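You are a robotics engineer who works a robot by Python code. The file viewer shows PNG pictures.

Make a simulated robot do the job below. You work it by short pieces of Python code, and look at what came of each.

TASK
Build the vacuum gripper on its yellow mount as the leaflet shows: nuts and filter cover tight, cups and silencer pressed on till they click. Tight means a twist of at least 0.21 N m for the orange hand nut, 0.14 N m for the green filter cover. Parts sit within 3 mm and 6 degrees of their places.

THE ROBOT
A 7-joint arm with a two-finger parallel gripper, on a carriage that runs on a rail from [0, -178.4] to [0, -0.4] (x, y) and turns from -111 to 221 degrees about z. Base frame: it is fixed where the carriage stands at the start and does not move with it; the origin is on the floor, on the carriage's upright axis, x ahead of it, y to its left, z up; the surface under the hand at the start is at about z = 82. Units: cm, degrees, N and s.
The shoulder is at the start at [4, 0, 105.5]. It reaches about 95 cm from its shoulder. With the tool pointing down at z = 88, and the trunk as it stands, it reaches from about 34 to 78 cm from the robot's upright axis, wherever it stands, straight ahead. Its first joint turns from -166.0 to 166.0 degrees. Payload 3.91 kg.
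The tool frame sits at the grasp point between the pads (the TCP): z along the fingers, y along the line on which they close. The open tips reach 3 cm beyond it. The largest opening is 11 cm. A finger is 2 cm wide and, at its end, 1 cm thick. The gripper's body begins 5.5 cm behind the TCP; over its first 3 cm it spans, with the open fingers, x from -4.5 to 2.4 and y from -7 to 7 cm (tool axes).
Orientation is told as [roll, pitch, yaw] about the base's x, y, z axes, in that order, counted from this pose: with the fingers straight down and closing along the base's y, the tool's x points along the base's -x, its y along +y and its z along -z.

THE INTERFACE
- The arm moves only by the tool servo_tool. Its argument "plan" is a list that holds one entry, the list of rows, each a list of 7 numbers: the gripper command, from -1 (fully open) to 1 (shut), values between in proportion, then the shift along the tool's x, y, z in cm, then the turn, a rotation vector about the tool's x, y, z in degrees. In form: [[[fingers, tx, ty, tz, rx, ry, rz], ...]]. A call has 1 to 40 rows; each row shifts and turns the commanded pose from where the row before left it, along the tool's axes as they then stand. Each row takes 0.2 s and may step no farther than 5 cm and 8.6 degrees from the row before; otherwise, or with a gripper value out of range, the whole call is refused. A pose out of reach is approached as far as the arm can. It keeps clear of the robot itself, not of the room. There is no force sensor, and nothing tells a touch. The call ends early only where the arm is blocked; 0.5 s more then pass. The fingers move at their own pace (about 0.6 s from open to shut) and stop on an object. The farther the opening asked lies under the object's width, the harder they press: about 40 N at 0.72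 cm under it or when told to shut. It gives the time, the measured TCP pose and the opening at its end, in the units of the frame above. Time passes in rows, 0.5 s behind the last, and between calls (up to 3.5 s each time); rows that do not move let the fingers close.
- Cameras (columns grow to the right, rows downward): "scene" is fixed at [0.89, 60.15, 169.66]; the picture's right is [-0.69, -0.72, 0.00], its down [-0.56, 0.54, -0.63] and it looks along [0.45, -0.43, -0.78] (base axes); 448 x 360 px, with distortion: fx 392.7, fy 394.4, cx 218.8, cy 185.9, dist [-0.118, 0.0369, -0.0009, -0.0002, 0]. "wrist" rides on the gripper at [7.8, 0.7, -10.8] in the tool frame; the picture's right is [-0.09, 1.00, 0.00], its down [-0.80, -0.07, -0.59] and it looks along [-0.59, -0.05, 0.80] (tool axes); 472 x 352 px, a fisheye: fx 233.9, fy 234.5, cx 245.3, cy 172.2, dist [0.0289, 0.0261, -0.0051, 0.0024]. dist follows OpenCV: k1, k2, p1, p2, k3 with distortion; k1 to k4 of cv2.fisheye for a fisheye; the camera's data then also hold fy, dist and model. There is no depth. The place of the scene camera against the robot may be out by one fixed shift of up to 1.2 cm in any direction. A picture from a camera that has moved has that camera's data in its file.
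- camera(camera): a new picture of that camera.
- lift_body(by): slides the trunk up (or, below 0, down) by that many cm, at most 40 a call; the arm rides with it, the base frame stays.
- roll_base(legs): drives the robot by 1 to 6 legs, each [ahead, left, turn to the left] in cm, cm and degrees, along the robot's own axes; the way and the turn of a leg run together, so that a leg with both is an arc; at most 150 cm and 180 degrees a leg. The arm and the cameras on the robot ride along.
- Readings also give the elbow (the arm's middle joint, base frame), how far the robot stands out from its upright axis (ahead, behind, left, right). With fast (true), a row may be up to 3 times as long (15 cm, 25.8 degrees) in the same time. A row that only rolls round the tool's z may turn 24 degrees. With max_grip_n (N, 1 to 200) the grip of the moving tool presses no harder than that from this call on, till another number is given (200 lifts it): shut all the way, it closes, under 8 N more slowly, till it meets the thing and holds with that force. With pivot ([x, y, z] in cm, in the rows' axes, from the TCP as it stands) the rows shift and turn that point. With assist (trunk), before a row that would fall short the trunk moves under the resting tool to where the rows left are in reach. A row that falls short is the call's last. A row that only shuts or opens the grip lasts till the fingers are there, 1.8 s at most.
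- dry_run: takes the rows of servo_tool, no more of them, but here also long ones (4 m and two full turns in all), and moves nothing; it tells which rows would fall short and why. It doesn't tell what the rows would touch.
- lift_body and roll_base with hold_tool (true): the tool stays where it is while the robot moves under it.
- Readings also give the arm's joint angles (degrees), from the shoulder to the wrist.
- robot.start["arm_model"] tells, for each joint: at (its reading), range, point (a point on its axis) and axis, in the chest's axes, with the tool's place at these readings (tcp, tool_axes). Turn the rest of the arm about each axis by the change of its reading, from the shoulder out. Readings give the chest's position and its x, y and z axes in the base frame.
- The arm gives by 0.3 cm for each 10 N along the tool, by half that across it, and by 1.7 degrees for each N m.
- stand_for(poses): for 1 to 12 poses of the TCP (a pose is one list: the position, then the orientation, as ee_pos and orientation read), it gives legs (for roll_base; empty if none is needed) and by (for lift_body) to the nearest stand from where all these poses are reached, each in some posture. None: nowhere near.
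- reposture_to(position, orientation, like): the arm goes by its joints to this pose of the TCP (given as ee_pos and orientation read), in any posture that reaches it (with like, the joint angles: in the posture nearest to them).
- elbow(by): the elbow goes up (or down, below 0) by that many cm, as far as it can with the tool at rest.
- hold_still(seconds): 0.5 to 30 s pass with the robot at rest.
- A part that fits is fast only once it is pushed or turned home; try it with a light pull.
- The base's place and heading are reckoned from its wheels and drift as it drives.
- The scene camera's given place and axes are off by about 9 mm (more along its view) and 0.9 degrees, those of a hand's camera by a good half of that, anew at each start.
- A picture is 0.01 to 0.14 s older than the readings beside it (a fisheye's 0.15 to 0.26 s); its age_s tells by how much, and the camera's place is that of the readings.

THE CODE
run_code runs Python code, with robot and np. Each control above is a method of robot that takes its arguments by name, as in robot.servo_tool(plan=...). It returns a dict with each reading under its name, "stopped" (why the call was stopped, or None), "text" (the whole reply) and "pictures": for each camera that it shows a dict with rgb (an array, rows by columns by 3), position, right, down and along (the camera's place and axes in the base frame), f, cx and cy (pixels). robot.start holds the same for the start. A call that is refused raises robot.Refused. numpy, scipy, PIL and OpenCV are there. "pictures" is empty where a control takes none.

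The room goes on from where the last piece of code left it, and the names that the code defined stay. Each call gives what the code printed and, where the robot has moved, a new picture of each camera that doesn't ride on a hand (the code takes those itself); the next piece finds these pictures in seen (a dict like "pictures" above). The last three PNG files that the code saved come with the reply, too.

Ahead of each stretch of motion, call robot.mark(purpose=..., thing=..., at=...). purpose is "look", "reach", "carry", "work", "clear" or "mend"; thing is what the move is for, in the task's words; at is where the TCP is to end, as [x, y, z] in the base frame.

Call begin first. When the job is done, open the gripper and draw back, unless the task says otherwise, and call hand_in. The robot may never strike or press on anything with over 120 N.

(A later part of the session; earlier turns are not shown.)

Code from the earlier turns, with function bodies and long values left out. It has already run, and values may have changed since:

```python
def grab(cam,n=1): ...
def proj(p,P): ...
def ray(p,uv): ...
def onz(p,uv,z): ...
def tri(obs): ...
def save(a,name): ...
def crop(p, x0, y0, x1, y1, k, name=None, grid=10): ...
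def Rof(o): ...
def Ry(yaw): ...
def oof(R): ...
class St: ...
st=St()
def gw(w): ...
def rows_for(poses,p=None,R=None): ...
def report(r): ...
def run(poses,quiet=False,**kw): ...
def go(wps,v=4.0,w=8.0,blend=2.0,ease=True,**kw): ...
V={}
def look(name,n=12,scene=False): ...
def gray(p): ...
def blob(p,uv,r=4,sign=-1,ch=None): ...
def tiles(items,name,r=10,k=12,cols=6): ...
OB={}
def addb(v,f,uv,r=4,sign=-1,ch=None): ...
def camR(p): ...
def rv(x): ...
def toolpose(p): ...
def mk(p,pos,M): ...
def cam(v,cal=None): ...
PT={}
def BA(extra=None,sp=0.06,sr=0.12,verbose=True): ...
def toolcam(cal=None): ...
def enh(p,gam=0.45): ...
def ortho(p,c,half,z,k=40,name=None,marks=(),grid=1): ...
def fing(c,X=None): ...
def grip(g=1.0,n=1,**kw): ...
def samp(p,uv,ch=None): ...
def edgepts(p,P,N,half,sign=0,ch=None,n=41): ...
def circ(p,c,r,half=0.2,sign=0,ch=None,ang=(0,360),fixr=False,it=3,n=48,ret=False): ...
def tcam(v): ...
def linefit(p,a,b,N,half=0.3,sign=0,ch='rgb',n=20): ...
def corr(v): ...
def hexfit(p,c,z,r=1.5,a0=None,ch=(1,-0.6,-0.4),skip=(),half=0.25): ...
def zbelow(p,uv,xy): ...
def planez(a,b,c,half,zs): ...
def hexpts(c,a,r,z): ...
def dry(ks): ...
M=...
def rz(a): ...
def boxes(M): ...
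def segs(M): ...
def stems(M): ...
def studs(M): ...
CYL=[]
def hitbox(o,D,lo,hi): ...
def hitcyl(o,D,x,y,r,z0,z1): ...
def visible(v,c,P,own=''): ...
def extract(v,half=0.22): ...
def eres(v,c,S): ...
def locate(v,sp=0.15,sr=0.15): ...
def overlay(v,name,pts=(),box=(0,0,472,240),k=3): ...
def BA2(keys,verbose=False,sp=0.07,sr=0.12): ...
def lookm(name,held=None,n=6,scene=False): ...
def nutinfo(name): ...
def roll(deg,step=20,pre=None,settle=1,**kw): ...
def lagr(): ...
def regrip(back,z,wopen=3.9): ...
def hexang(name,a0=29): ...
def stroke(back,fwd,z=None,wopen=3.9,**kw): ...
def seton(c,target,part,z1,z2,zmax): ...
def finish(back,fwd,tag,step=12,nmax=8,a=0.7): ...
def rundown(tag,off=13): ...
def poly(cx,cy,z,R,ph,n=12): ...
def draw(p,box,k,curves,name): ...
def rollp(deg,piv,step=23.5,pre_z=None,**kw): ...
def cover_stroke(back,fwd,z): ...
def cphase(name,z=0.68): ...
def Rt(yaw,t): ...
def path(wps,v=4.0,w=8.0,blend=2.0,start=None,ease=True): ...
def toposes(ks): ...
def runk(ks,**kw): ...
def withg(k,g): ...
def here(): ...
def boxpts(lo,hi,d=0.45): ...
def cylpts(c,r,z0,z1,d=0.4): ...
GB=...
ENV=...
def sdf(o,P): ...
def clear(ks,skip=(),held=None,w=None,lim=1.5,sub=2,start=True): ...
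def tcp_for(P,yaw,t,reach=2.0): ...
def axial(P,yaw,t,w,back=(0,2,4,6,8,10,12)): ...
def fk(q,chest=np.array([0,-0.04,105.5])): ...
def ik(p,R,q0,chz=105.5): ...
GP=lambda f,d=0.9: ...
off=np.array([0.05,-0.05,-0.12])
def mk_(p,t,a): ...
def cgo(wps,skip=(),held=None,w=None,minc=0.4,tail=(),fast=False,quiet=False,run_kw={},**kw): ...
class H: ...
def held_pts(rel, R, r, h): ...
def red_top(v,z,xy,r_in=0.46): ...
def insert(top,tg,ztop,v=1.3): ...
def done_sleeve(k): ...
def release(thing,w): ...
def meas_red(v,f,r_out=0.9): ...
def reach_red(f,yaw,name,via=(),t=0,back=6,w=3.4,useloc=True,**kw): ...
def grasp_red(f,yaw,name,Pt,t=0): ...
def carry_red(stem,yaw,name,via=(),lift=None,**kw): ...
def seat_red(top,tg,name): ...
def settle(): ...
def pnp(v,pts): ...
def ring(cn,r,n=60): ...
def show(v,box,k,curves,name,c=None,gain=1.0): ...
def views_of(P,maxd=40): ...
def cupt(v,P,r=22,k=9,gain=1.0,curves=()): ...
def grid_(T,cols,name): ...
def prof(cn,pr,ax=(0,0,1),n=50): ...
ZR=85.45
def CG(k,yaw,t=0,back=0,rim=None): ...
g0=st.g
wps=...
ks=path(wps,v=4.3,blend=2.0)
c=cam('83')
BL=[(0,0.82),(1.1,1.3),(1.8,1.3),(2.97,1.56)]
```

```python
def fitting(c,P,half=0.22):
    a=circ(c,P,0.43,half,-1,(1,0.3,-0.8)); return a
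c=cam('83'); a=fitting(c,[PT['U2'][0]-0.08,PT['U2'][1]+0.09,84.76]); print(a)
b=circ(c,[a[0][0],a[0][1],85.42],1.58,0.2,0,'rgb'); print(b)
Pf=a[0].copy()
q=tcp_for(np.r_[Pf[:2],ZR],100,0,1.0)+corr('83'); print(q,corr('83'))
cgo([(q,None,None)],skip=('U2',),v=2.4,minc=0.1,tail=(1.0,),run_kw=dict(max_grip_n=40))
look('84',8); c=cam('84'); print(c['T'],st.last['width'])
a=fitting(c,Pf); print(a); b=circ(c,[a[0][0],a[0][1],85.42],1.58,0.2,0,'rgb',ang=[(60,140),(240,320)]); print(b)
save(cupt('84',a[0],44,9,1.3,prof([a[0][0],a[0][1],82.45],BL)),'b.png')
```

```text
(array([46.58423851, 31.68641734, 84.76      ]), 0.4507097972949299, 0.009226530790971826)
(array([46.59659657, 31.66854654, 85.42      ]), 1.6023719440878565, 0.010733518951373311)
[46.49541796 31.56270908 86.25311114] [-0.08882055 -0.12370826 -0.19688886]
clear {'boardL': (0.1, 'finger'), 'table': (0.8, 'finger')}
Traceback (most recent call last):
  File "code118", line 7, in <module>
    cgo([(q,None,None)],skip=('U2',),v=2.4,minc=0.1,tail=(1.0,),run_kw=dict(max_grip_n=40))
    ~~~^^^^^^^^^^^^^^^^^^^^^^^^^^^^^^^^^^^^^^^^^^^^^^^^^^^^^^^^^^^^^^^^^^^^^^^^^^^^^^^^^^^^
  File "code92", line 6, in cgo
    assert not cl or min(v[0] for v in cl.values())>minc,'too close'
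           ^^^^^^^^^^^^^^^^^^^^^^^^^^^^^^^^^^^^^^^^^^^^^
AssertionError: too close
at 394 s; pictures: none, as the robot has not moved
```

```python
cgo([(q,None,None)],skip=('U2',),v=2.4,minc=0.0,tail=(1.0,),run_kw=dict(max_grip_n=40))
look('84',8); c=cam('84'); print(c['T'],st.last['width'])
a=fitting(c,Pf); print(a); b=circ(c,[a[0][0],a[0][1],85.42],1.58,0.2,0,'rgb',ang=[(60,140),(240,320)]); print(b)
BL=[(0,0.82),(1.1,1.3),(1.8,1.3),(2.97,1.6)]
save(cupt('84',a[0],44,9,1.3,prof([a[0][0],a[0][1],82.45],BL)),'b.png')
```

```text
clear {'boardL': (0.1, 'finger'), 'table': (0.8, 'finger')}
t 395.9 pos [46.6, 31.48, 86.51] ori [0.2, 0.0, 100.0] w 3.06 err [ 0.1  -0.08  0.26] [-0.03  0.2  -0.  ] j [-30.0, 40.1, 8.7, 100.6, -8.7, 40.1, -56.6] chz 105.45 
[46.47343663 31.67550623 86.46018684] 3.06
(array([46.42145682, 31.69823982, 84.76      ]), 0.449744232554159, 0.014125496467050552)
(array([46.42976462, 31.68302796, 85.42      ]), 1.6100772531135237, 0.01462889508018772)
at 396 s; pictures: scene, b.png
```

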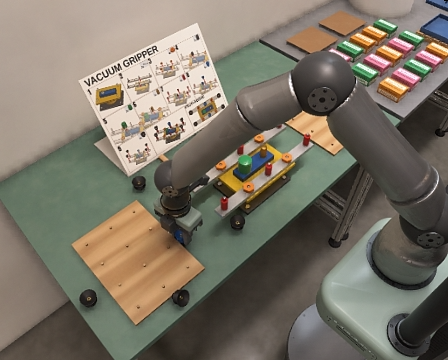

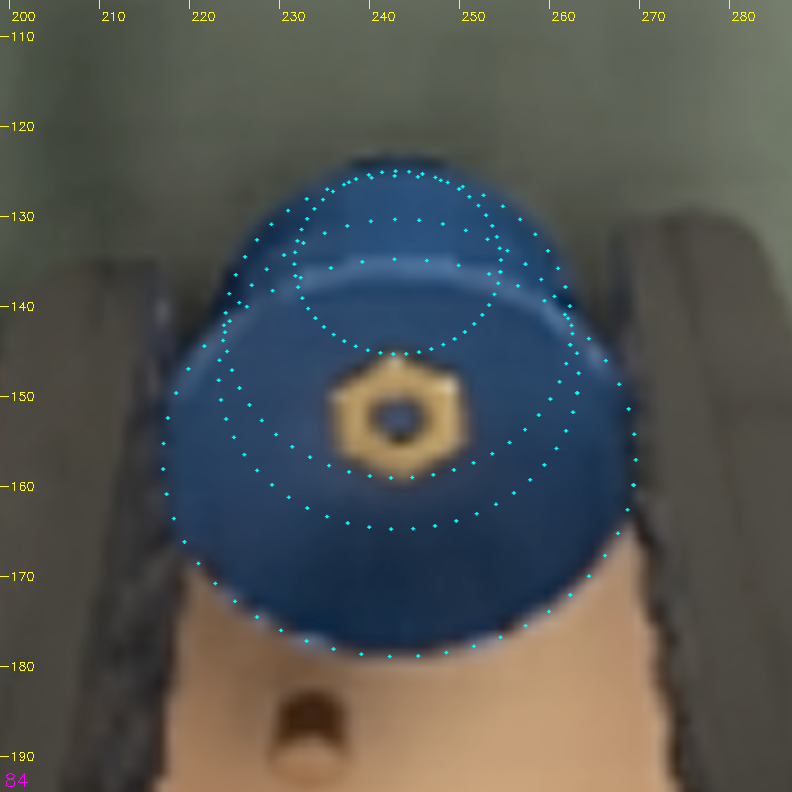

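```python
del ENV['U2']
H.fit=c['TR'].T@(a[0]-c['T']); H.ax=c['TR'].T@np.array([0,0,1.0]); H.ref='84'; H.t=0; print(H.fit,H.ax)
HF=84.76-82.45
CUPB=(1.75,1.75,0.9,4.1)
def foot(c): return c['T']+c['TR']@(H.fit-HF*H.ax)
def carry_cup(stem,yaw,name,thing,r,held,via=(),lift=None,zt=101.0,gap=0.8,**kw):
    tg=stems(M)[stem]; R=Rt(yaw,H.t); hv=tg+[0,0,gap]-R@(H.fit-HF*H.ax)+np.array([0.0,-0.03,-0.2])
    mk_('carry',thing,hv-[0,0,gap+0.8])
    up=np.r_[st.p[:2],zt] if lift is None else lift
    hp=held_pts(st.R@(H.fit+0.7*H.ax),st.R,r,3.0)
    ov=np.r_[hv[:2],max(zt,hv[2]+1.2)]
    cgo([(up,None,None)]+list(via)+[(ov,yaw,None,H.t),(hv,None,None)],held=hp,w=2*r,v=4.3,blend=2.5,**kw)
    settle(); c=lookm(name,held,8); print('foot',np.round(foot(c),2),'axis',np.round(c['TR']@H.ax,3),'target',np.round(tg,2))
    overlay(name,'a.png',list(stems(M).values()),k=3)
    return c,tg
def cmpheld(v,ref,name,box=(200,105,290,195),k=7,gain=1.3):
    A=show(ref,box,k,[],None,gain=gain); B=show(v,box,k,[],None,gain=gain); save(np.hstack([A,B]),name)
c,tg=carry_cup('Am',100,'85','blue cup',1.6,CUPB,skip=('boardL','table'))
cmpheld('85','84','b.png')
```

```text
[-0.03290937  0.0420079   1.70029595] [ 9.65585925e-04  3.13591777e-03 -9.99994617e-01]
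clear {'Am': (1.29, 'held'), 'slAm': (1.49, 'held')}
t 398.7 pos [42.44, 4.66, 99.84] ori [0.2, 0.0, 100.0] w 3.06 err [0.09 0.01 0.28] [-0.03  0.2  -0.  ] j [-2.1, 9.5, 5.2, 124.1, -1.2, 46.6, -91.9] chz 105.45 
85 T [42.32  4.71 99.67] ori [9.0000e-02 1.1000e-01 1.0005e+02] cmd-T [ 0.03 -0.06 -0.11] sd [0.025 0.15  0.036] rms 0.32 {'Kx+1': 17, 'Ax-1': 13, 'Ax+1': 19, 'Bx-1': 33, 'Bx+1': 28}
foot [42.28  4.73 95.66] axis [-0.002  0.001  1.   ] target [42.31  4.71 94.95]
at 399 s; pictures: scene, a.png, b.png
```

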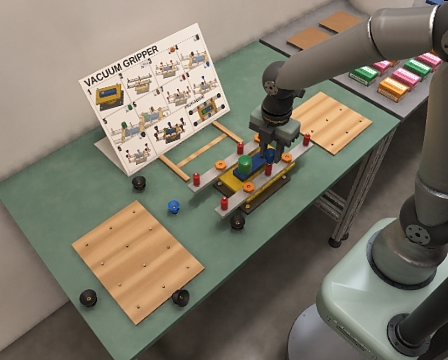

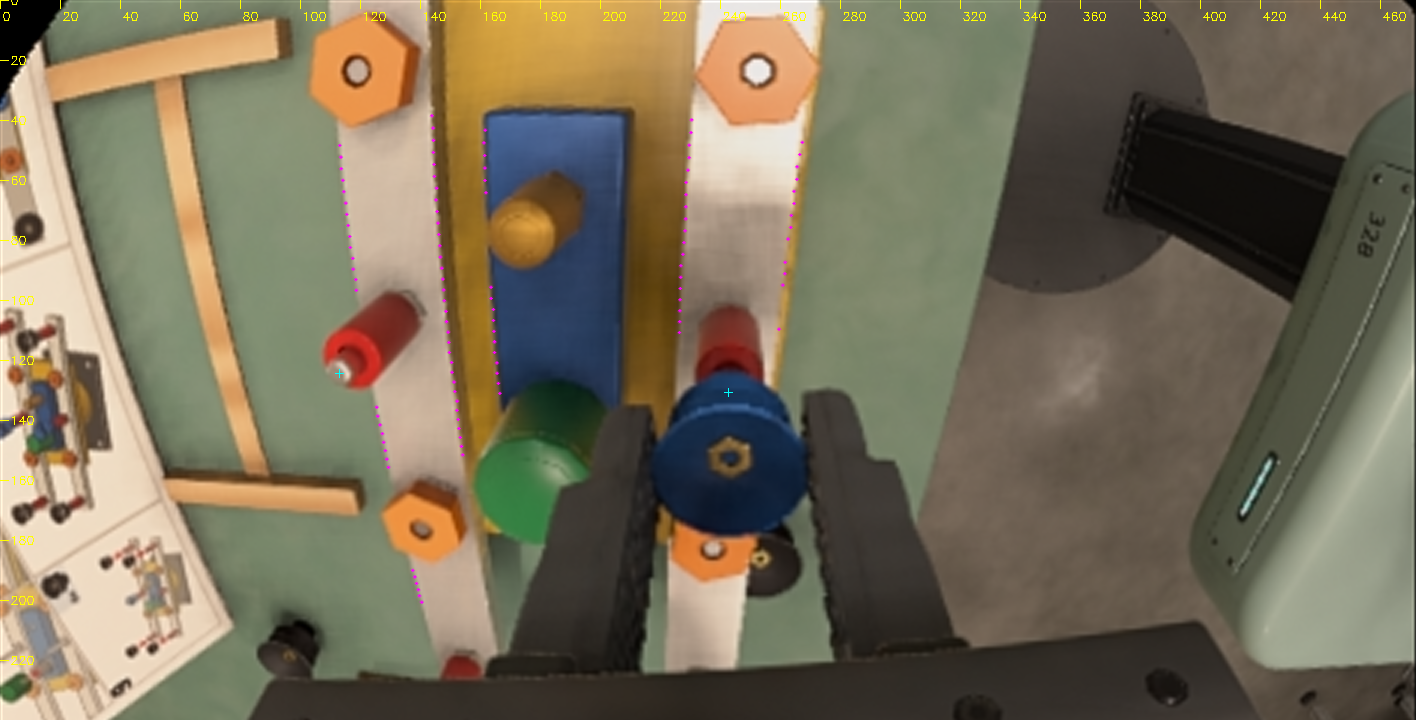

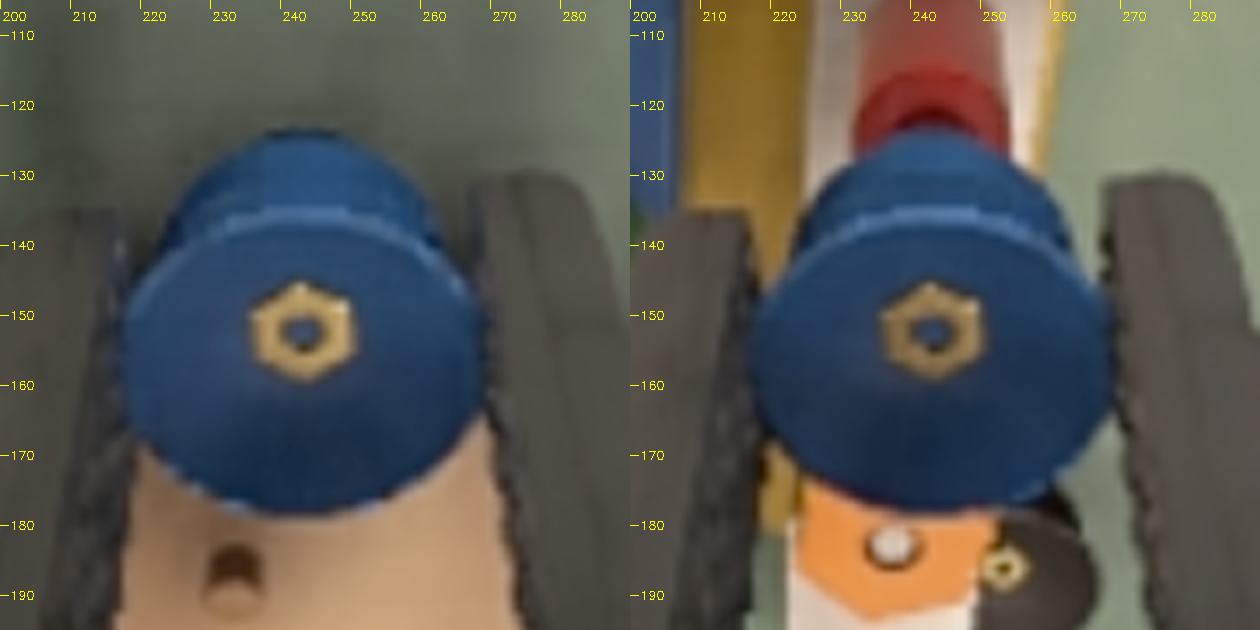

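```python
print(studs(M))
c=cam('85')
tiles([(str(k),V['85'],proj(c,np.array(P))[0]) for k,P in list(studs(M).items())+[('Bm',stems(M)['Bm'])]] if isinstance(studs(M),dict) else [(str(i),V['85'],proj(c,np.array(P))[0]) for i,P in enumerate(list(studs(M))+[stems(M)['Bm']])],'a.png',r=10,k=12,cols=5)
show('85',(220,95,265,140),16,[ring([tg[0],tg[1],94.15],0.9),ring([tg[0],tg[1],94.15],0.46,30),ring([tg[0],tg[1],91.2],0.9)],'b.png',gain=1.3);
```

```text
{'s1': array([42.17043853, -2.77774322, 91.88      ]), 's2': array([42.22128316, 12.24217072, 91.88      ]), 's3': array([52.65037849, -2.81321936, 91.88      ]), 's4': array([52.70122311, 12.20669458, 91.88      ])}
at 399 s; pictures: a.png, b.png
```

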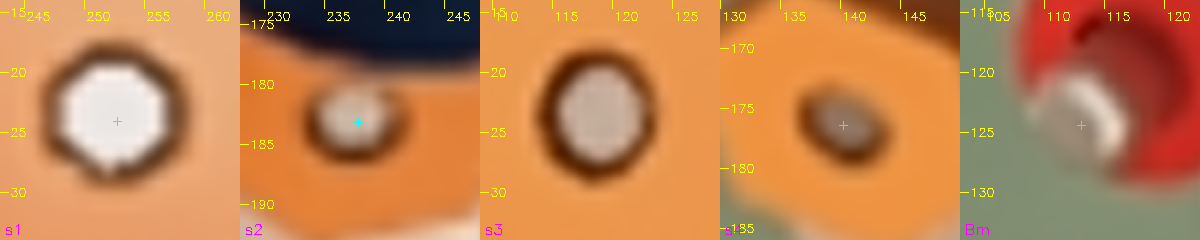

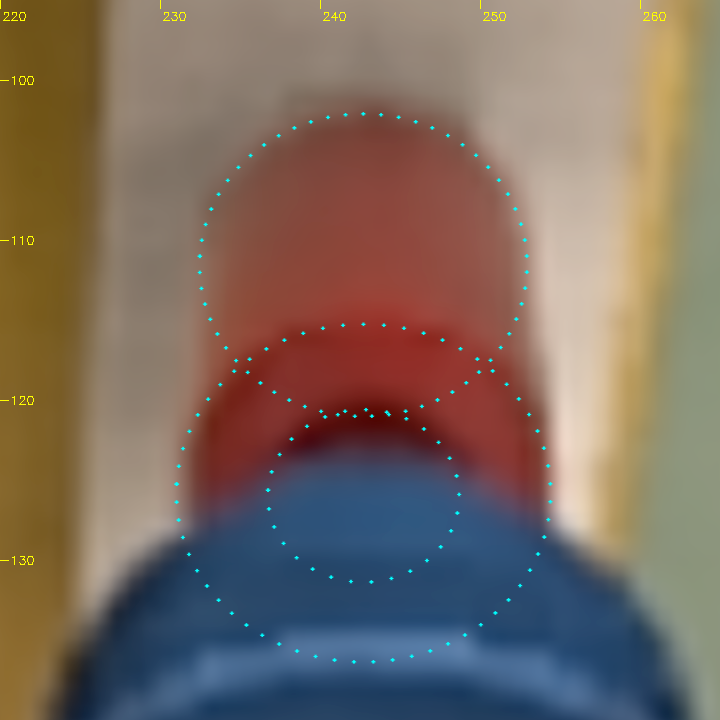

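```python
print({k:np.round(PT[k],2) for k in PT if k[0]=='s'})
def addstuds(v,maxoff=2.0):
    c=cam(v); used=[]
    for k,P in studs(M).items():
        uv=proj(c,P)[0]
        if not(12<uv[0]<460 and 10<uv[1]<205) or not visible(v,c,np.array([P+[0,0,0.3]]),'x')[0]: continue
        a=circ(c,P+[0,0,0.05],0.42,0.17,-1,(1,-0.4,-0.6)) if False else circ(c,P+[0,0,0.05],0.42,0.15,1,(1,-0.4,-0.6))
        q=proj(c,a[0])[0]
        if a[2]<0.03 and np.linalg.norm(q-uv)<maxoff and 0.3<a[1]<0.55: PT['z'+k]=P+[0,0,0.05]; OB[(v,'z'+k)]=q; used.append((k,np.round(a[0][:2]-P[:2],2).tolist(),round(a[1],2)))
    print('studs',used); return locate(v)
c=addstuds('85'); f=foot(c); print(f,tg)
mk_('work','blue cup',[tg[0],tg[1],98.1])
d=np.r_[tg[:2]-f[:2],0]; p0=st.p+d; dz=f[2]-tg[2]
r=go([(p0+[0,0,-0.25],None,None),(p0+[0,0,-dz-0.5],None,None)],v=0.7,blend=0.08)
e=r['ee_pos'][2]-st.p[2]; print('lag',e)
c=lookm('86',CUPB,6); c=addstuds('86'); print('foot',foot(c))
cmpheld('86','84','b.png')
```

```text
{'s1': array([42.2 , -2.77, 91.93]), 's2': array([42.25, 12.25, 91.9 ]), 's3': array([52.62, -2.83, 91.91]), 'sil': array([47.44,  1.11, 91.96]), 's4': array([52.74, 12.22, 91.64])}
studs [('s1', [0.03, -0.04], 0.37), ('s2', [0.04, -0.01], 0.37), ('s3', [-0.03, -0.03], 0.38), ('s4', [-0.04, -0.04], 0.35)]
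85 T [42.32  4.74 99.67] ori [6.0000e-02 1.3000e-01 1.0003e+02] cmd-T [ 0.03 -0.09 -0.11] sd [0.023 0.031 0.031] rms 0.35 {'Kx+1': 17, 'Ax-1': 14, 'Ax+1': 19, 'Bx-1': 33, 'Bx+1': 28}
[42.27323825  4.76045018 95.65922217] [42.31060361  4.70991103 94.95      ]
t 400.3 pos [42.41, 4.64, 98.5] ori [0.3, 0.0, 100.0] w 3.06 err [0.02 0.04 0.15] [-0.05  0.3   0.  ] j [-2.2, 10.9, 5.2, 124.8, -1.4, 44.5, -91.6] chz 105.45 
lag 0.1489386605770875
86 T [42.35  4.77 98.52] ori [1.900e-01 3.000e-02 9.999e+01] cmd-T [ 0.04 -0.17 -0.17] sd [0.022 0.15  0.034] rms 0.52 {'Kx+1': 17, 'Ax-1': 14, 'Ax+1': 18, 'Bx-1': 33, 'Bx+1': 24}
studs [('s1', [0.03, -0.02], 0.37), ('s2', [0.05, -0.04], 0.39), ('s3', [-0.03, -0.04], 0.38), ('s4', [-0.03, -0.08], 0.34)]
86 T [42.34  4.79 98.54] ori [  0.18   0.   100.05] cmd-T [ 0.05 -0.19 -0.19] sd [0.021 0.028 0.028] rms 0.42 {'Kx+1': 17, 'Ax-1': 13, 'Ax+1': 18, 'Bx-1': 33, 'Bx+1': 24}
foot [42.28502742  4.81594875 94.53425197]
at 400 s; pictures: scene, b.png
```

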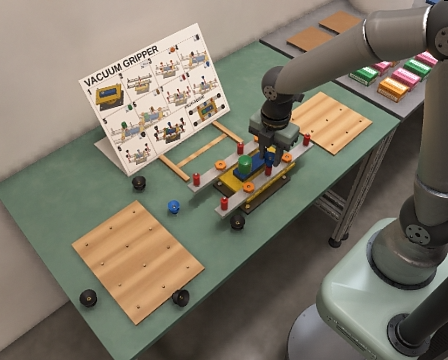

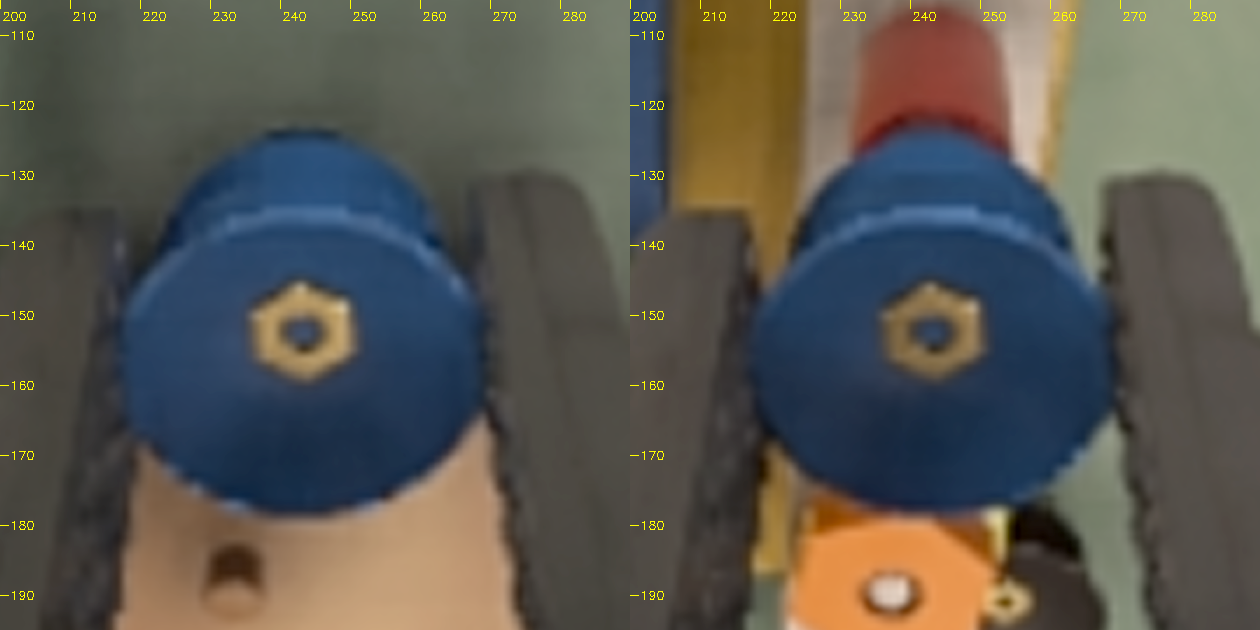

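```python
p1=st.p+[0.01,-0.08,0]
r=go([(p1+[0,0,-0.2],None,None),([p1[0],p1[1],97.22],None,None)],v=0.4,blend=0.05)
print('lag',r['ee_pos'][2]-st.p[2])
c=lookm('87',CUPB,6); c=addstuds('87'); print('foot',foot(c))
cmpheld('87','84','b.png')
```

```text
t 401.4 pos [42.38, 4.57, 98.15] ori [0.1, -0.1, 100.0] w 3.06 err [-0.02  0.05  0.93] [0.08 0.12 0.  ] j [-2.0, 11.4, 5.3, 124.9, -1.2, 43.9, -92.0] chz 105.55 
lag 0.9300000000000068
87 T [42.32  4.78 98.04] ori [ 8.0000e-02 -1.0000e-01  1.0005e+02] cmd-T [ 0.07 -0.26 -0.82] sd [0.021 0.15  0.033] rms 0.33 {'Kx+1': 17, 'Ax-1': 13, 'Ax+1': 18, 'Bx-1': 33, 'Bx+1': 23}
studs [('s1', [0.04, -0.05], 0.36), ('s2', [0.06, -0.09], 0.36), ('s3', [-0.02, -0.07], 0.38), ('s4', [-0.04, -0.11], 0.34)]
87 T [42.31  4.83 98.07] ori [ 8.0000e-02 -1.3000e-01  1.0011e+02] cmd-T [ 0.08 -0.31 -0.85] sd [0.02  0.027 0.028] rms 0.37 {'Kx+1': 16, 'Ax-1': 14, 'Ax+1': 18, 'Bx-1': 33, 'Bx+1': 24}
foot [42.26723764  4.86518364 94.0593828 ]
at 401 s; pictures: scene, b.png
```

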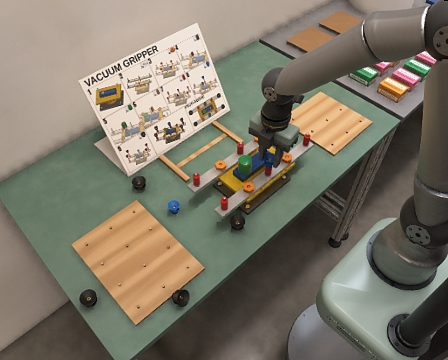

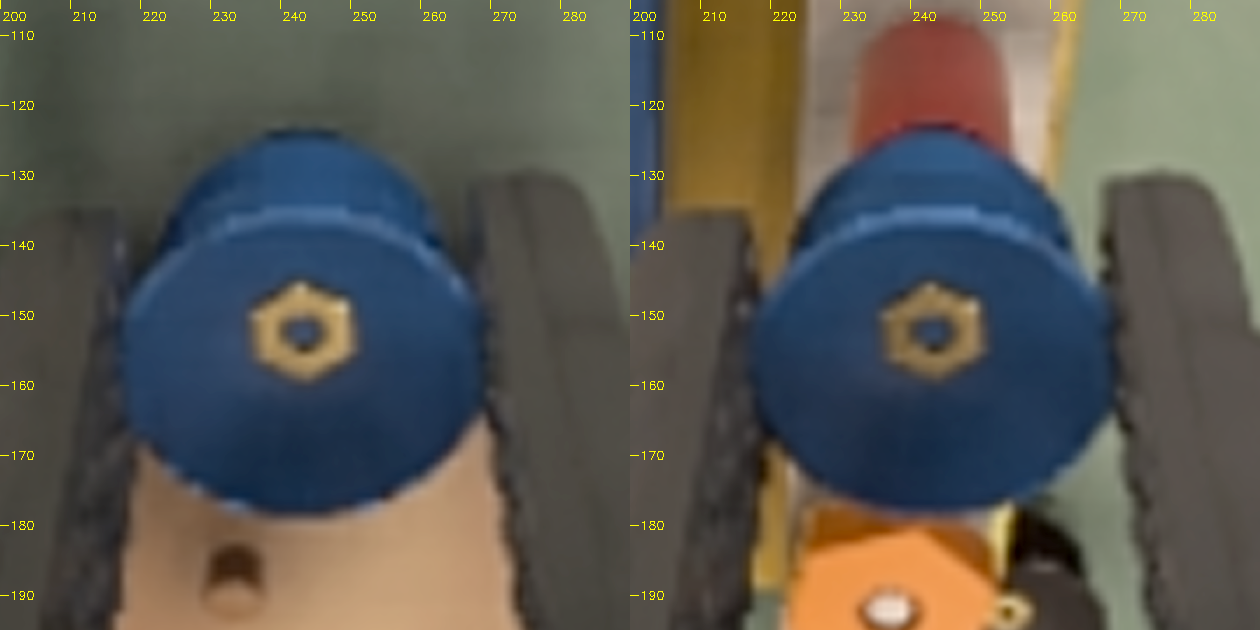

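```python
T0=c['T'].copy()
r=go([([T0[0]+0.05,T0[1]-0.17,T0[2]+0.05],None,None)],v=0.45); settle()
c=lookm('88',CUPB,8); c=addstuds('88'); print('foot',foot(c),'rise',c['T'][2]-T0[2], 'ee',st.last['ee_pos'])
cmpheld('88','87','b.png')
```

```text
t 402.3 pos [42.38, 4.57, 98.15] ori [0.1, 0.0, 100.0] w 3.06 err [ 0.02 -0.09  0.03] [-0.02  0.1   0.  ] j [-2.0, 11.1, 5.3, 125.1, -1.3, 44.0, -91.9] chz 105.48 
88 T [42.32  4.78 98.05] ori [ 8.0000e-02 -6.0000e-02  1.0004e+02] cmd-T [ 0.04 -0.12  0.07] sd [0.021 0.15  0.033] rms 0.3 {'Kx+1': 17, 'Ax-1': 13, 'Ax+1': 18, 'Bx-1': 33, 'Bx+1': 23}
studs [('s1', [0.04, -0.04], 0.36), ('s2', [0.06, -0.08], 0.37), ('s3', [-0.02, -0.07], 0.38), ('s4', [-0.04, -0.11], 0.34)]
88 T [42.31  4.83 98.07] ori [ 6.000e-02 -1.000e-01  1.001e+02] cmd-T [ 0.05 -0.17  0.05] sd [0.02  0.028 0.028] rms 0.36 {'Kx+1': 16, 'Ax-1': 14, 'Ax+1': 18, 'Bx-1': 33, 'Bx+1': 23}
foot [42.26779692  4.86382773 94.05648741] rise -0.002869675192968657 ee [42.38, 4.57, 98.15]
at 403 s; pictures: scene, b.png
```

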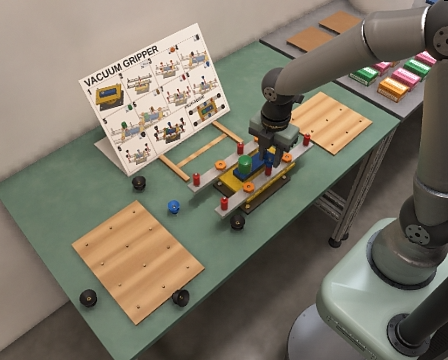

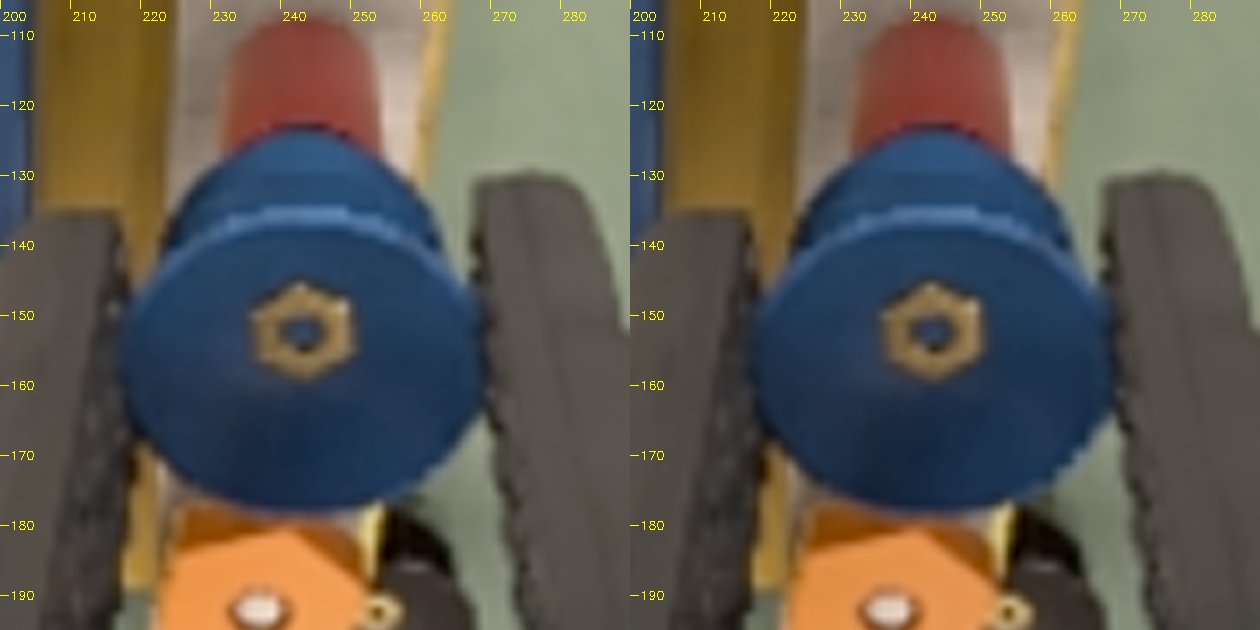

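```python
def done_cup(k,r):
    q=stems(M)[k]; ENV['cup'+k]=('c',q[:2],r,94.1,97.15); CYL.append((q[0],q[1],r+0.2,94.1,97.4))
def letgo(thing,T0,w):
    mk_('clear',thing,[st.p[0],st.p[1],101]); k=here(); k[2]=T0[2]-0.15; k0=k.copy(); k[4]=gw(w); runk([k0,k],max_grip_n=200)
letgo('blue cup',T0,4.8); done_cup('Am',1.6)
mk_('reach','blue cup',CG('U1',100))
wps=[(np.r_[st.p[:2],101.2],None,None),(CG('U1',100,0,13.0)+off,None,None),(CG('U1',100,0,4.2)+off,None,None)]
cgo(wps,v=4.3,blend=2.0,minc=0.3); settle()
look('89',8); c=cam('89'); print(c['T'],st.p)
a=fitting(c,[PT['U1'][0],PT['U1'][1],84.76]); print(a)
b=circ(c,[a[0][0],a[0][1],85.42],1.58,0.2,0,'rgb'); print(b)
overlay('89','a.png',list(stems(M).values())+[PT['K2'],PT['U1']],k=3)
save(cupt('89',a[0],34,10,1.3,prof([a[0][0],a[0][1],82.45],BL)),'b.png')
```

```text
t 403.6 pos [42.5, 4.62, 98.03] ori [0.1, 0.0, 100.0] w 4.74 err [ 0.14 -0.04  0.11] [-0.02  0.1   0.  ] j [-1.9, 11.3, 5.3, 125.0, -1.3, 43.8, -91.9] chz 105.51 
clear {'cupAm': (0.26, 'finger')}
Traceback (most recent call last):
  File "code125", line 8, in <module>
    cgo(wps,v=4.3,blend=2.0,minc=0.3); settle()
    ~~~^^^^^^^^^^^^^^^^^^^^^^^^^^^^^^
  File "code92", line 6, in cgo
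    assert not cl or min(v[0] for v in cl.values())>minc,'too close'
           ^^^^^^^^^^^^^^^^^^^^^^^^^^^^^^^^^^^^^^^^^^^^^
AssertionError: too close
at 404 s; pictures: scene
```

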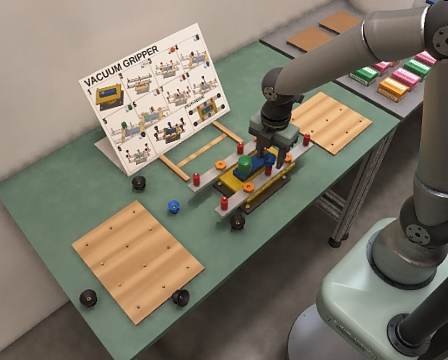

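```python
wps=[(np.r_[st.p[:2],102.0],None,None),(CG('U1',100,0,13.0)+off,None,None),(CG('U1',100,0,4.2)+off,None,None)]
cgo(wps,v=4.3,blend=1.6,minc=0.3); settle()
look('89',8); c=cam('89'); print(c['T'],st.p)
a=fitting(c,[PT['U1'][0],PT['U1'][1],84.76]); print(a)
b=circ(c,[a[0][0],a[0][1],85.42],1.58,0.2,0,'rgb'); print(b)
overlay('89','a.png',list(stems(M).values())+[PT['K2'],PT['U1']],k=3)
save(cupt('89',a[0],34,10,1.3,prof([a[0][0],a[0][1],82.45],BL)),'b.png')
```

```text
clear {'cupAm': (0.58, 'finger')}
t 406.3 pos [55.24, 27.24, 90.62] ori [0.1, 0.0, 100.0] w 4.74 err [0.18 0.03 0.09] [-0.02  0.1   0.  ] j [-22.6, 41.8, 7.7, 88.6, -6.5, 50.2, -67.4] chz 105.52 
[55.15956539 27.41559096 90.60433759] [55.05936232 27.20558778 90.53      ]
(array([54.9120174 , 27.37979701, 84.76      ]), 0.4546394279304009, 0.011691877719012145)
(array([54.94794679, 27.37321629, 85.42      ]), 1.5850073213678078, 0.016904355719882358)
at 407 s; pictures: scene, a.png, b.png
```

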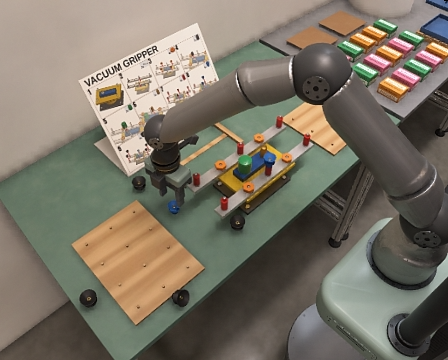

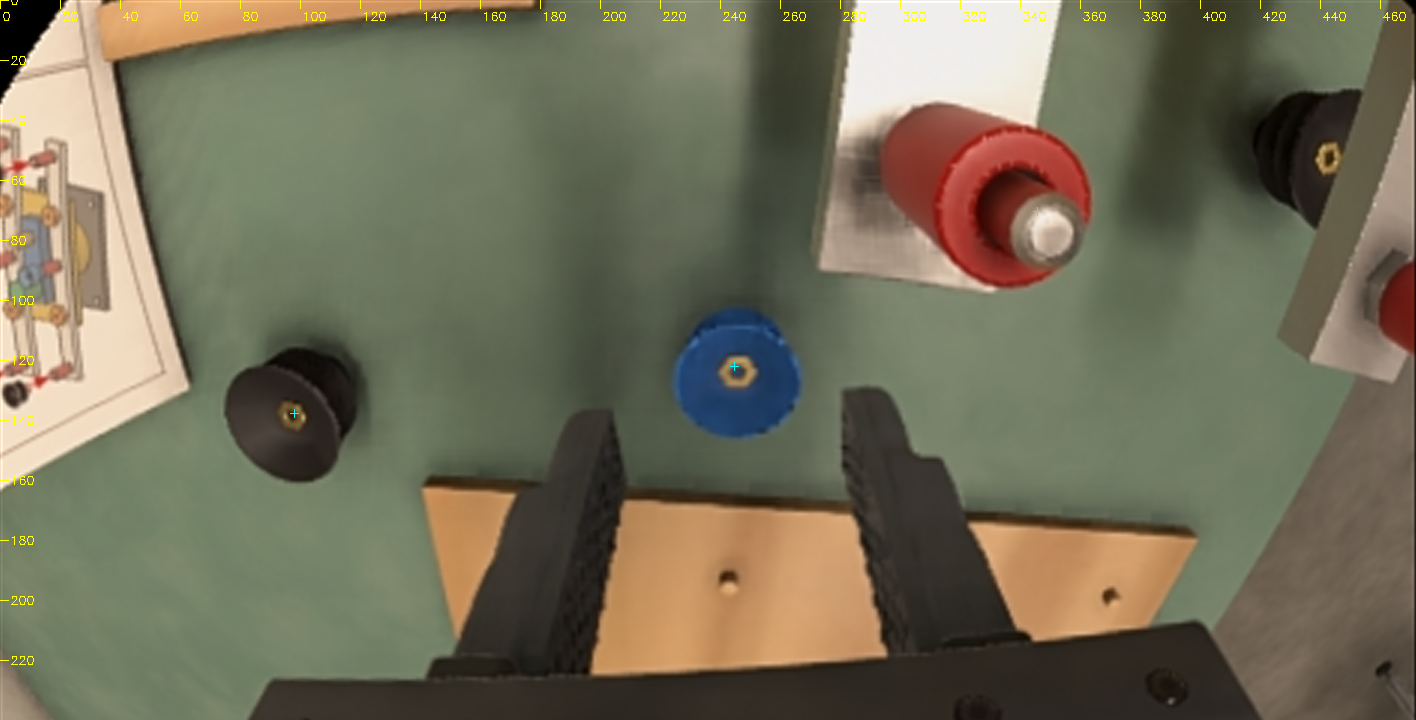

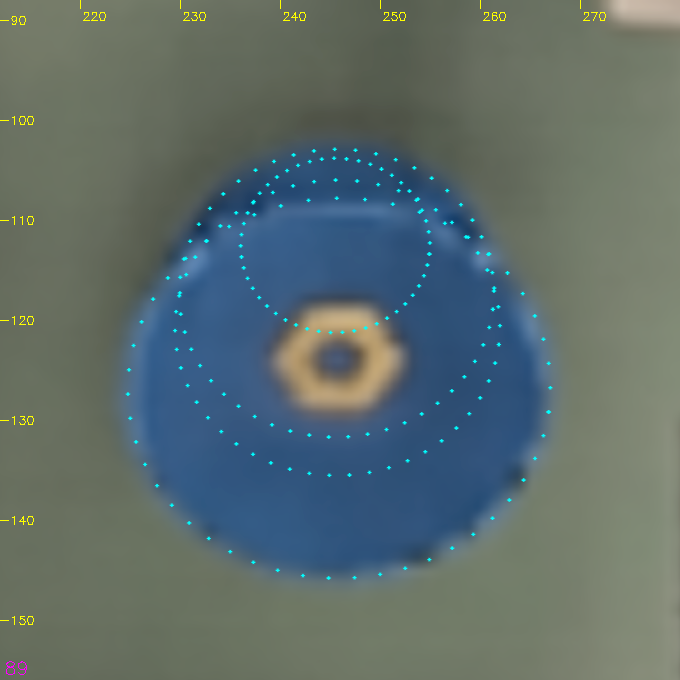

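```python
for k,Q in GB.items(): print(k,np.round(Q.min(0),1),np.round(Q.max(0),1),len(Q))
Pf=a[0].copy()
q=tcp_for(np.r_[Pf[:2],ZR],100,0,1.0)+corr('89'); print(q,corr('89'))
print(clear(path([(q,None,None)]),skip=('U1',),lim=3.0))
V['S89']=grab('scene',8); crop(V['S89'],135,135,225,225,10,'a.png');
```

```text
body [ -2.4  -5.6 -11. ] [ 2.4  5.6 -5.5] 1488
box [ -4.5  -2.3 -10.8] [-2.4  2.3 -5.5] 496
wrist [ -4.1  -4.1 -24. ] [  4.1   4.1 -11. ] 684
cam [  6.5  -1.6 -14.7] [11.3  3.2 -9.9] 300
[54.81181433 27.16979383 86.37566241] [-0.10020307 -0.21000318 -0.07433759]
{'table': (0.93, 'finger'), 'barB': (1.92, 'body'), 'Bl': (2.56, 'cam'), 'slBl': (2.72, 'body'), 'hBl': (2.87, 'body')}
at 407 s; pictures: a.png
```

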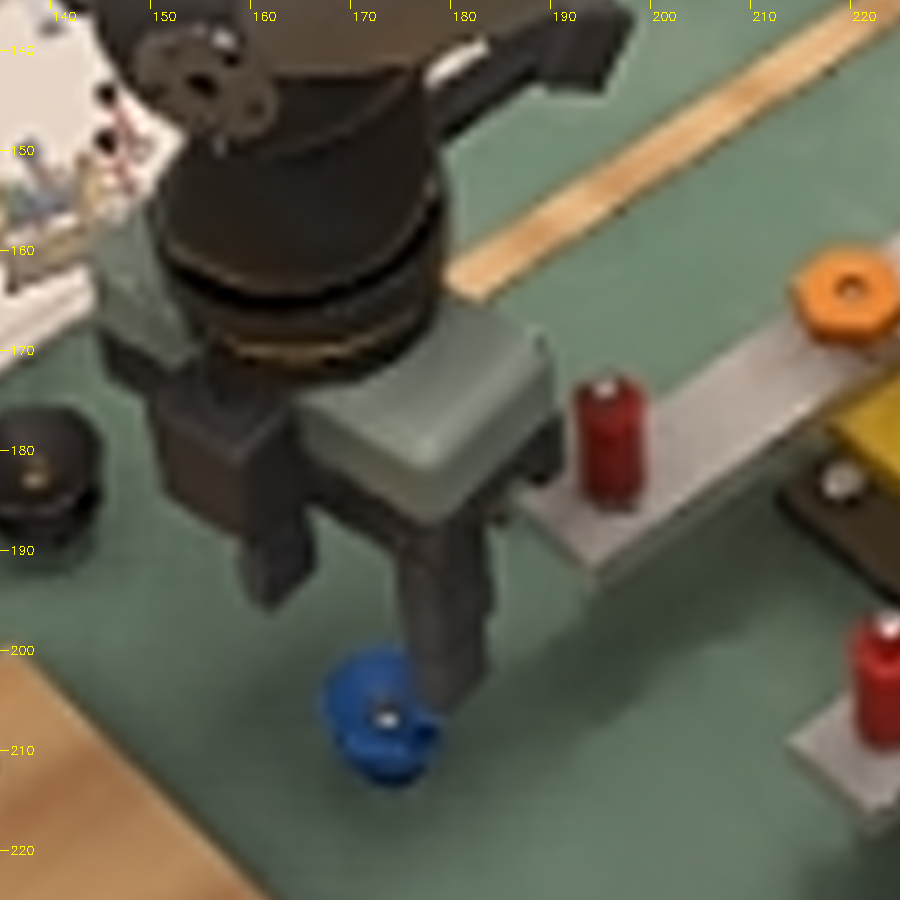

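```python
def grasp_cup(k,Pf,yaw,view,t=0,zf=84.76,zr=ZR,zc=None,wr=(2.9,3.3),name=None,skip=()):
    q=tcp_for(np.r_[Pf[:2],zr],yaw,t,1.0)+corr(view)
    if zc is not None: q[2]=zc
    cgo([(q,None,None)],skip=(k,)+tuple(skip),v=2.4,minc=0.0,tail=(1.0,),run_kw=dict(max_grip_n=40))
    assert wr[0]<st.last['width']<wr[1]
    del ENV[k]
    look(name,8); c=cam(name); a=fitting(c,np.r_[Pf[:2],zf]); print('T',np.round(c['T'],2),'fit',a)
    H.fit=c['TR'].T@(a[0]-c['T']); H.ax=c['TR'].T@np.array([0,0,1.0]); H.ref=name; H.t=t; print(H.fit,H.ax)
    return c,a
c,a=grasp_cup('U1',Pf+[0.02,0,0],100,'89',zc=86.28,name='90')
cmpheld('90','84','c.png')
assert np.linalg.norm(H.fit-[0,0.04,1.7])<0.35
c,tg=carry_cup('Bm',100,'91','blue cup',1.6,CUPB,skip=('table',)); c=addstuds('91'); print(foot(c),tg)
cmpheld('91','90','b.png')
```

```text
clear {'table': (0.83, 'finger')}
t 408.3 pos [54.89, 27.09, 86.42] ori [0.2, 0.0, 100.0] w 2.86 err [ 0.06 -0.08  0.14] [-0.03  0.2  -0.  ] j [-22.8, 45.2, 7.5, 90.1, -7.2, 45.4, -66.8] chz 105.52 
Traceback (most recent call last):
  File "code128", line 10, in <module>
    c,a=grasp_cup('U1',Pf+[0.02,0,0],100,'89',zc=86.28,name='90')
        ~~~~~~~~~^^^^^^^^^^^^^^^^^^^^^^^^^^^^^^^^^^^^^^^^^^^^^^^^
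  File "code128", line 5, in grasp_cup
    assert wr[0]<st.last['width']<wr[1]
           ^^^^^^^^^^^^^^^^^^^^^^^^^^^^
AssertionError
at 408 s; pictures: scene
```

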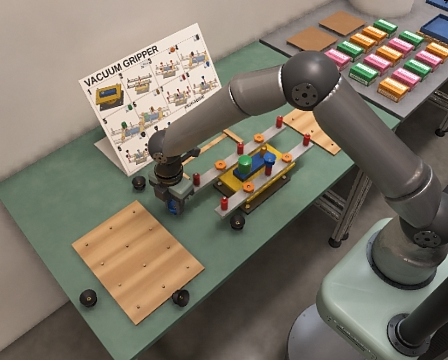

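```python
look('90',8); c=cam('90'); a=fitting(c,np.r_[Pf[:2],84.76]); print(c['T'],a, c['TR'].T@(a[0]-c['T']))
cmpheld('90','84','b.png',box=(190,100,300,200),k=6)
```

```text
[54.73381787 27.15424533 86.42766368] (array([54.65909127, 27.25280041, 84.76      ]), 0.45135689384382205, 0.01211595516123462) [-0.11003954  0.05158436  1.66782184]
at 408 s; pictures: b.png
```

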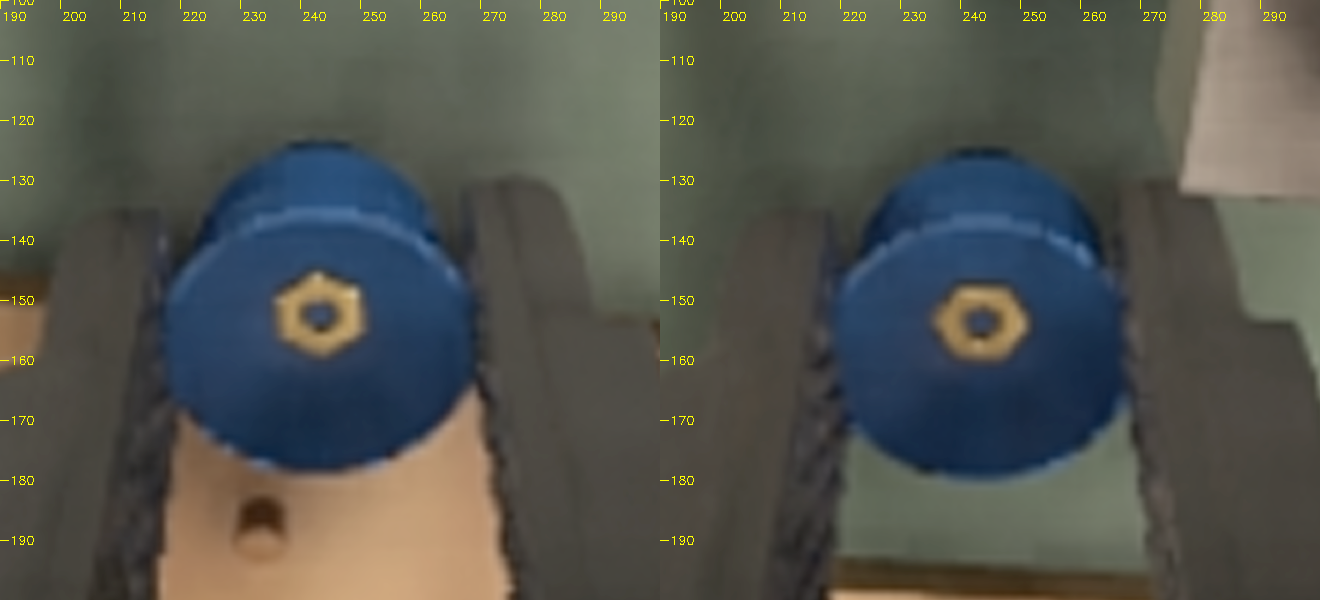

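```python
del ENV['U1']
H.fit=c['TR'].T@(a[0]-c['T']); H.ax=c['TR'].T@np.array([0,0,1.0]); H.ref='90'; H.t=0
H.fit=H.fit+0.12*np.array([0.53,0.045,-0.85])   # depth bias seen at the first cup's seat
c,tg=carry_cup('Bm',100,'91','blue cup',1.6,CUPB,skip=('table',)); c=addstuds('91'); print(foot(c),tg)
cmpheld('91','90','b.png')
show('91',(220,95,265,140),16,[ring([tg[0],tg[1],94.15],0.9),ring([tg[0],tg[1],94.15],0.46,30),ring([tg[0],tg[1],91.2],0.9)],'c.png',gain=1.3);
```

```text
clear {'Bm': (1.29, 'held'), 'slBm': (1.49, 'held')}
t 410.9 pos [52.84, 4.58, 99.52] ori [0.2, 0.0, 100.0] w 2.86 err [0.17 0.02 0.09] [-0.03  0.2  -0.  ] j [-0.8, 22.9, 5.5, 104.8, -2.5, 52.6, -92.6] chz 105.5 
91 T [52.77  4.57 99.51] ori [  0.22  -0.33 100.06] cmd-T [-0.1  -0.01 -0.08] sd [0.024 0.047 0.03 ] rms 0.74 {'Py-1': 17, 'Py+1': 3, 'Kx-1': 16, 'Kx+1': 17, 'Ax-1': 26, 'Ax+1': 37, 'Bx-1': 16, 'Bx+1': 18}
foot [52.69  4.63 95.63] axis [ 0.002 -0.006  1.   ] target [52.61  4.63 94.95]
studs [('s1', [-0.0, -0.03], 0.4), ('s3', [-0.03, -0.02], 0.37), ('s4', [-0.03, 0.04], 0.37)]
91 T [52.78  4.58 99.5 ] ori [  0.26  -0.29 100.06] cmd-T [-0.1  -0.02 -0.08] sd [0.024 0.035 0.03 ] rms 0.74 {'Py-1': 17, 'Py+1': 3, 'Kx-1': 16, 'Kx+1': 18, 'Ax-1': 26, 'Ax+1': 37, 'Bx-1': 16, 'Bx+1': 18}
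[52.69828599  4.63727984 95.62804432] [52.61442688  4.62748424 94.95      ]
at 411 s; pictures: scene, a.png, b.png, c.png
```

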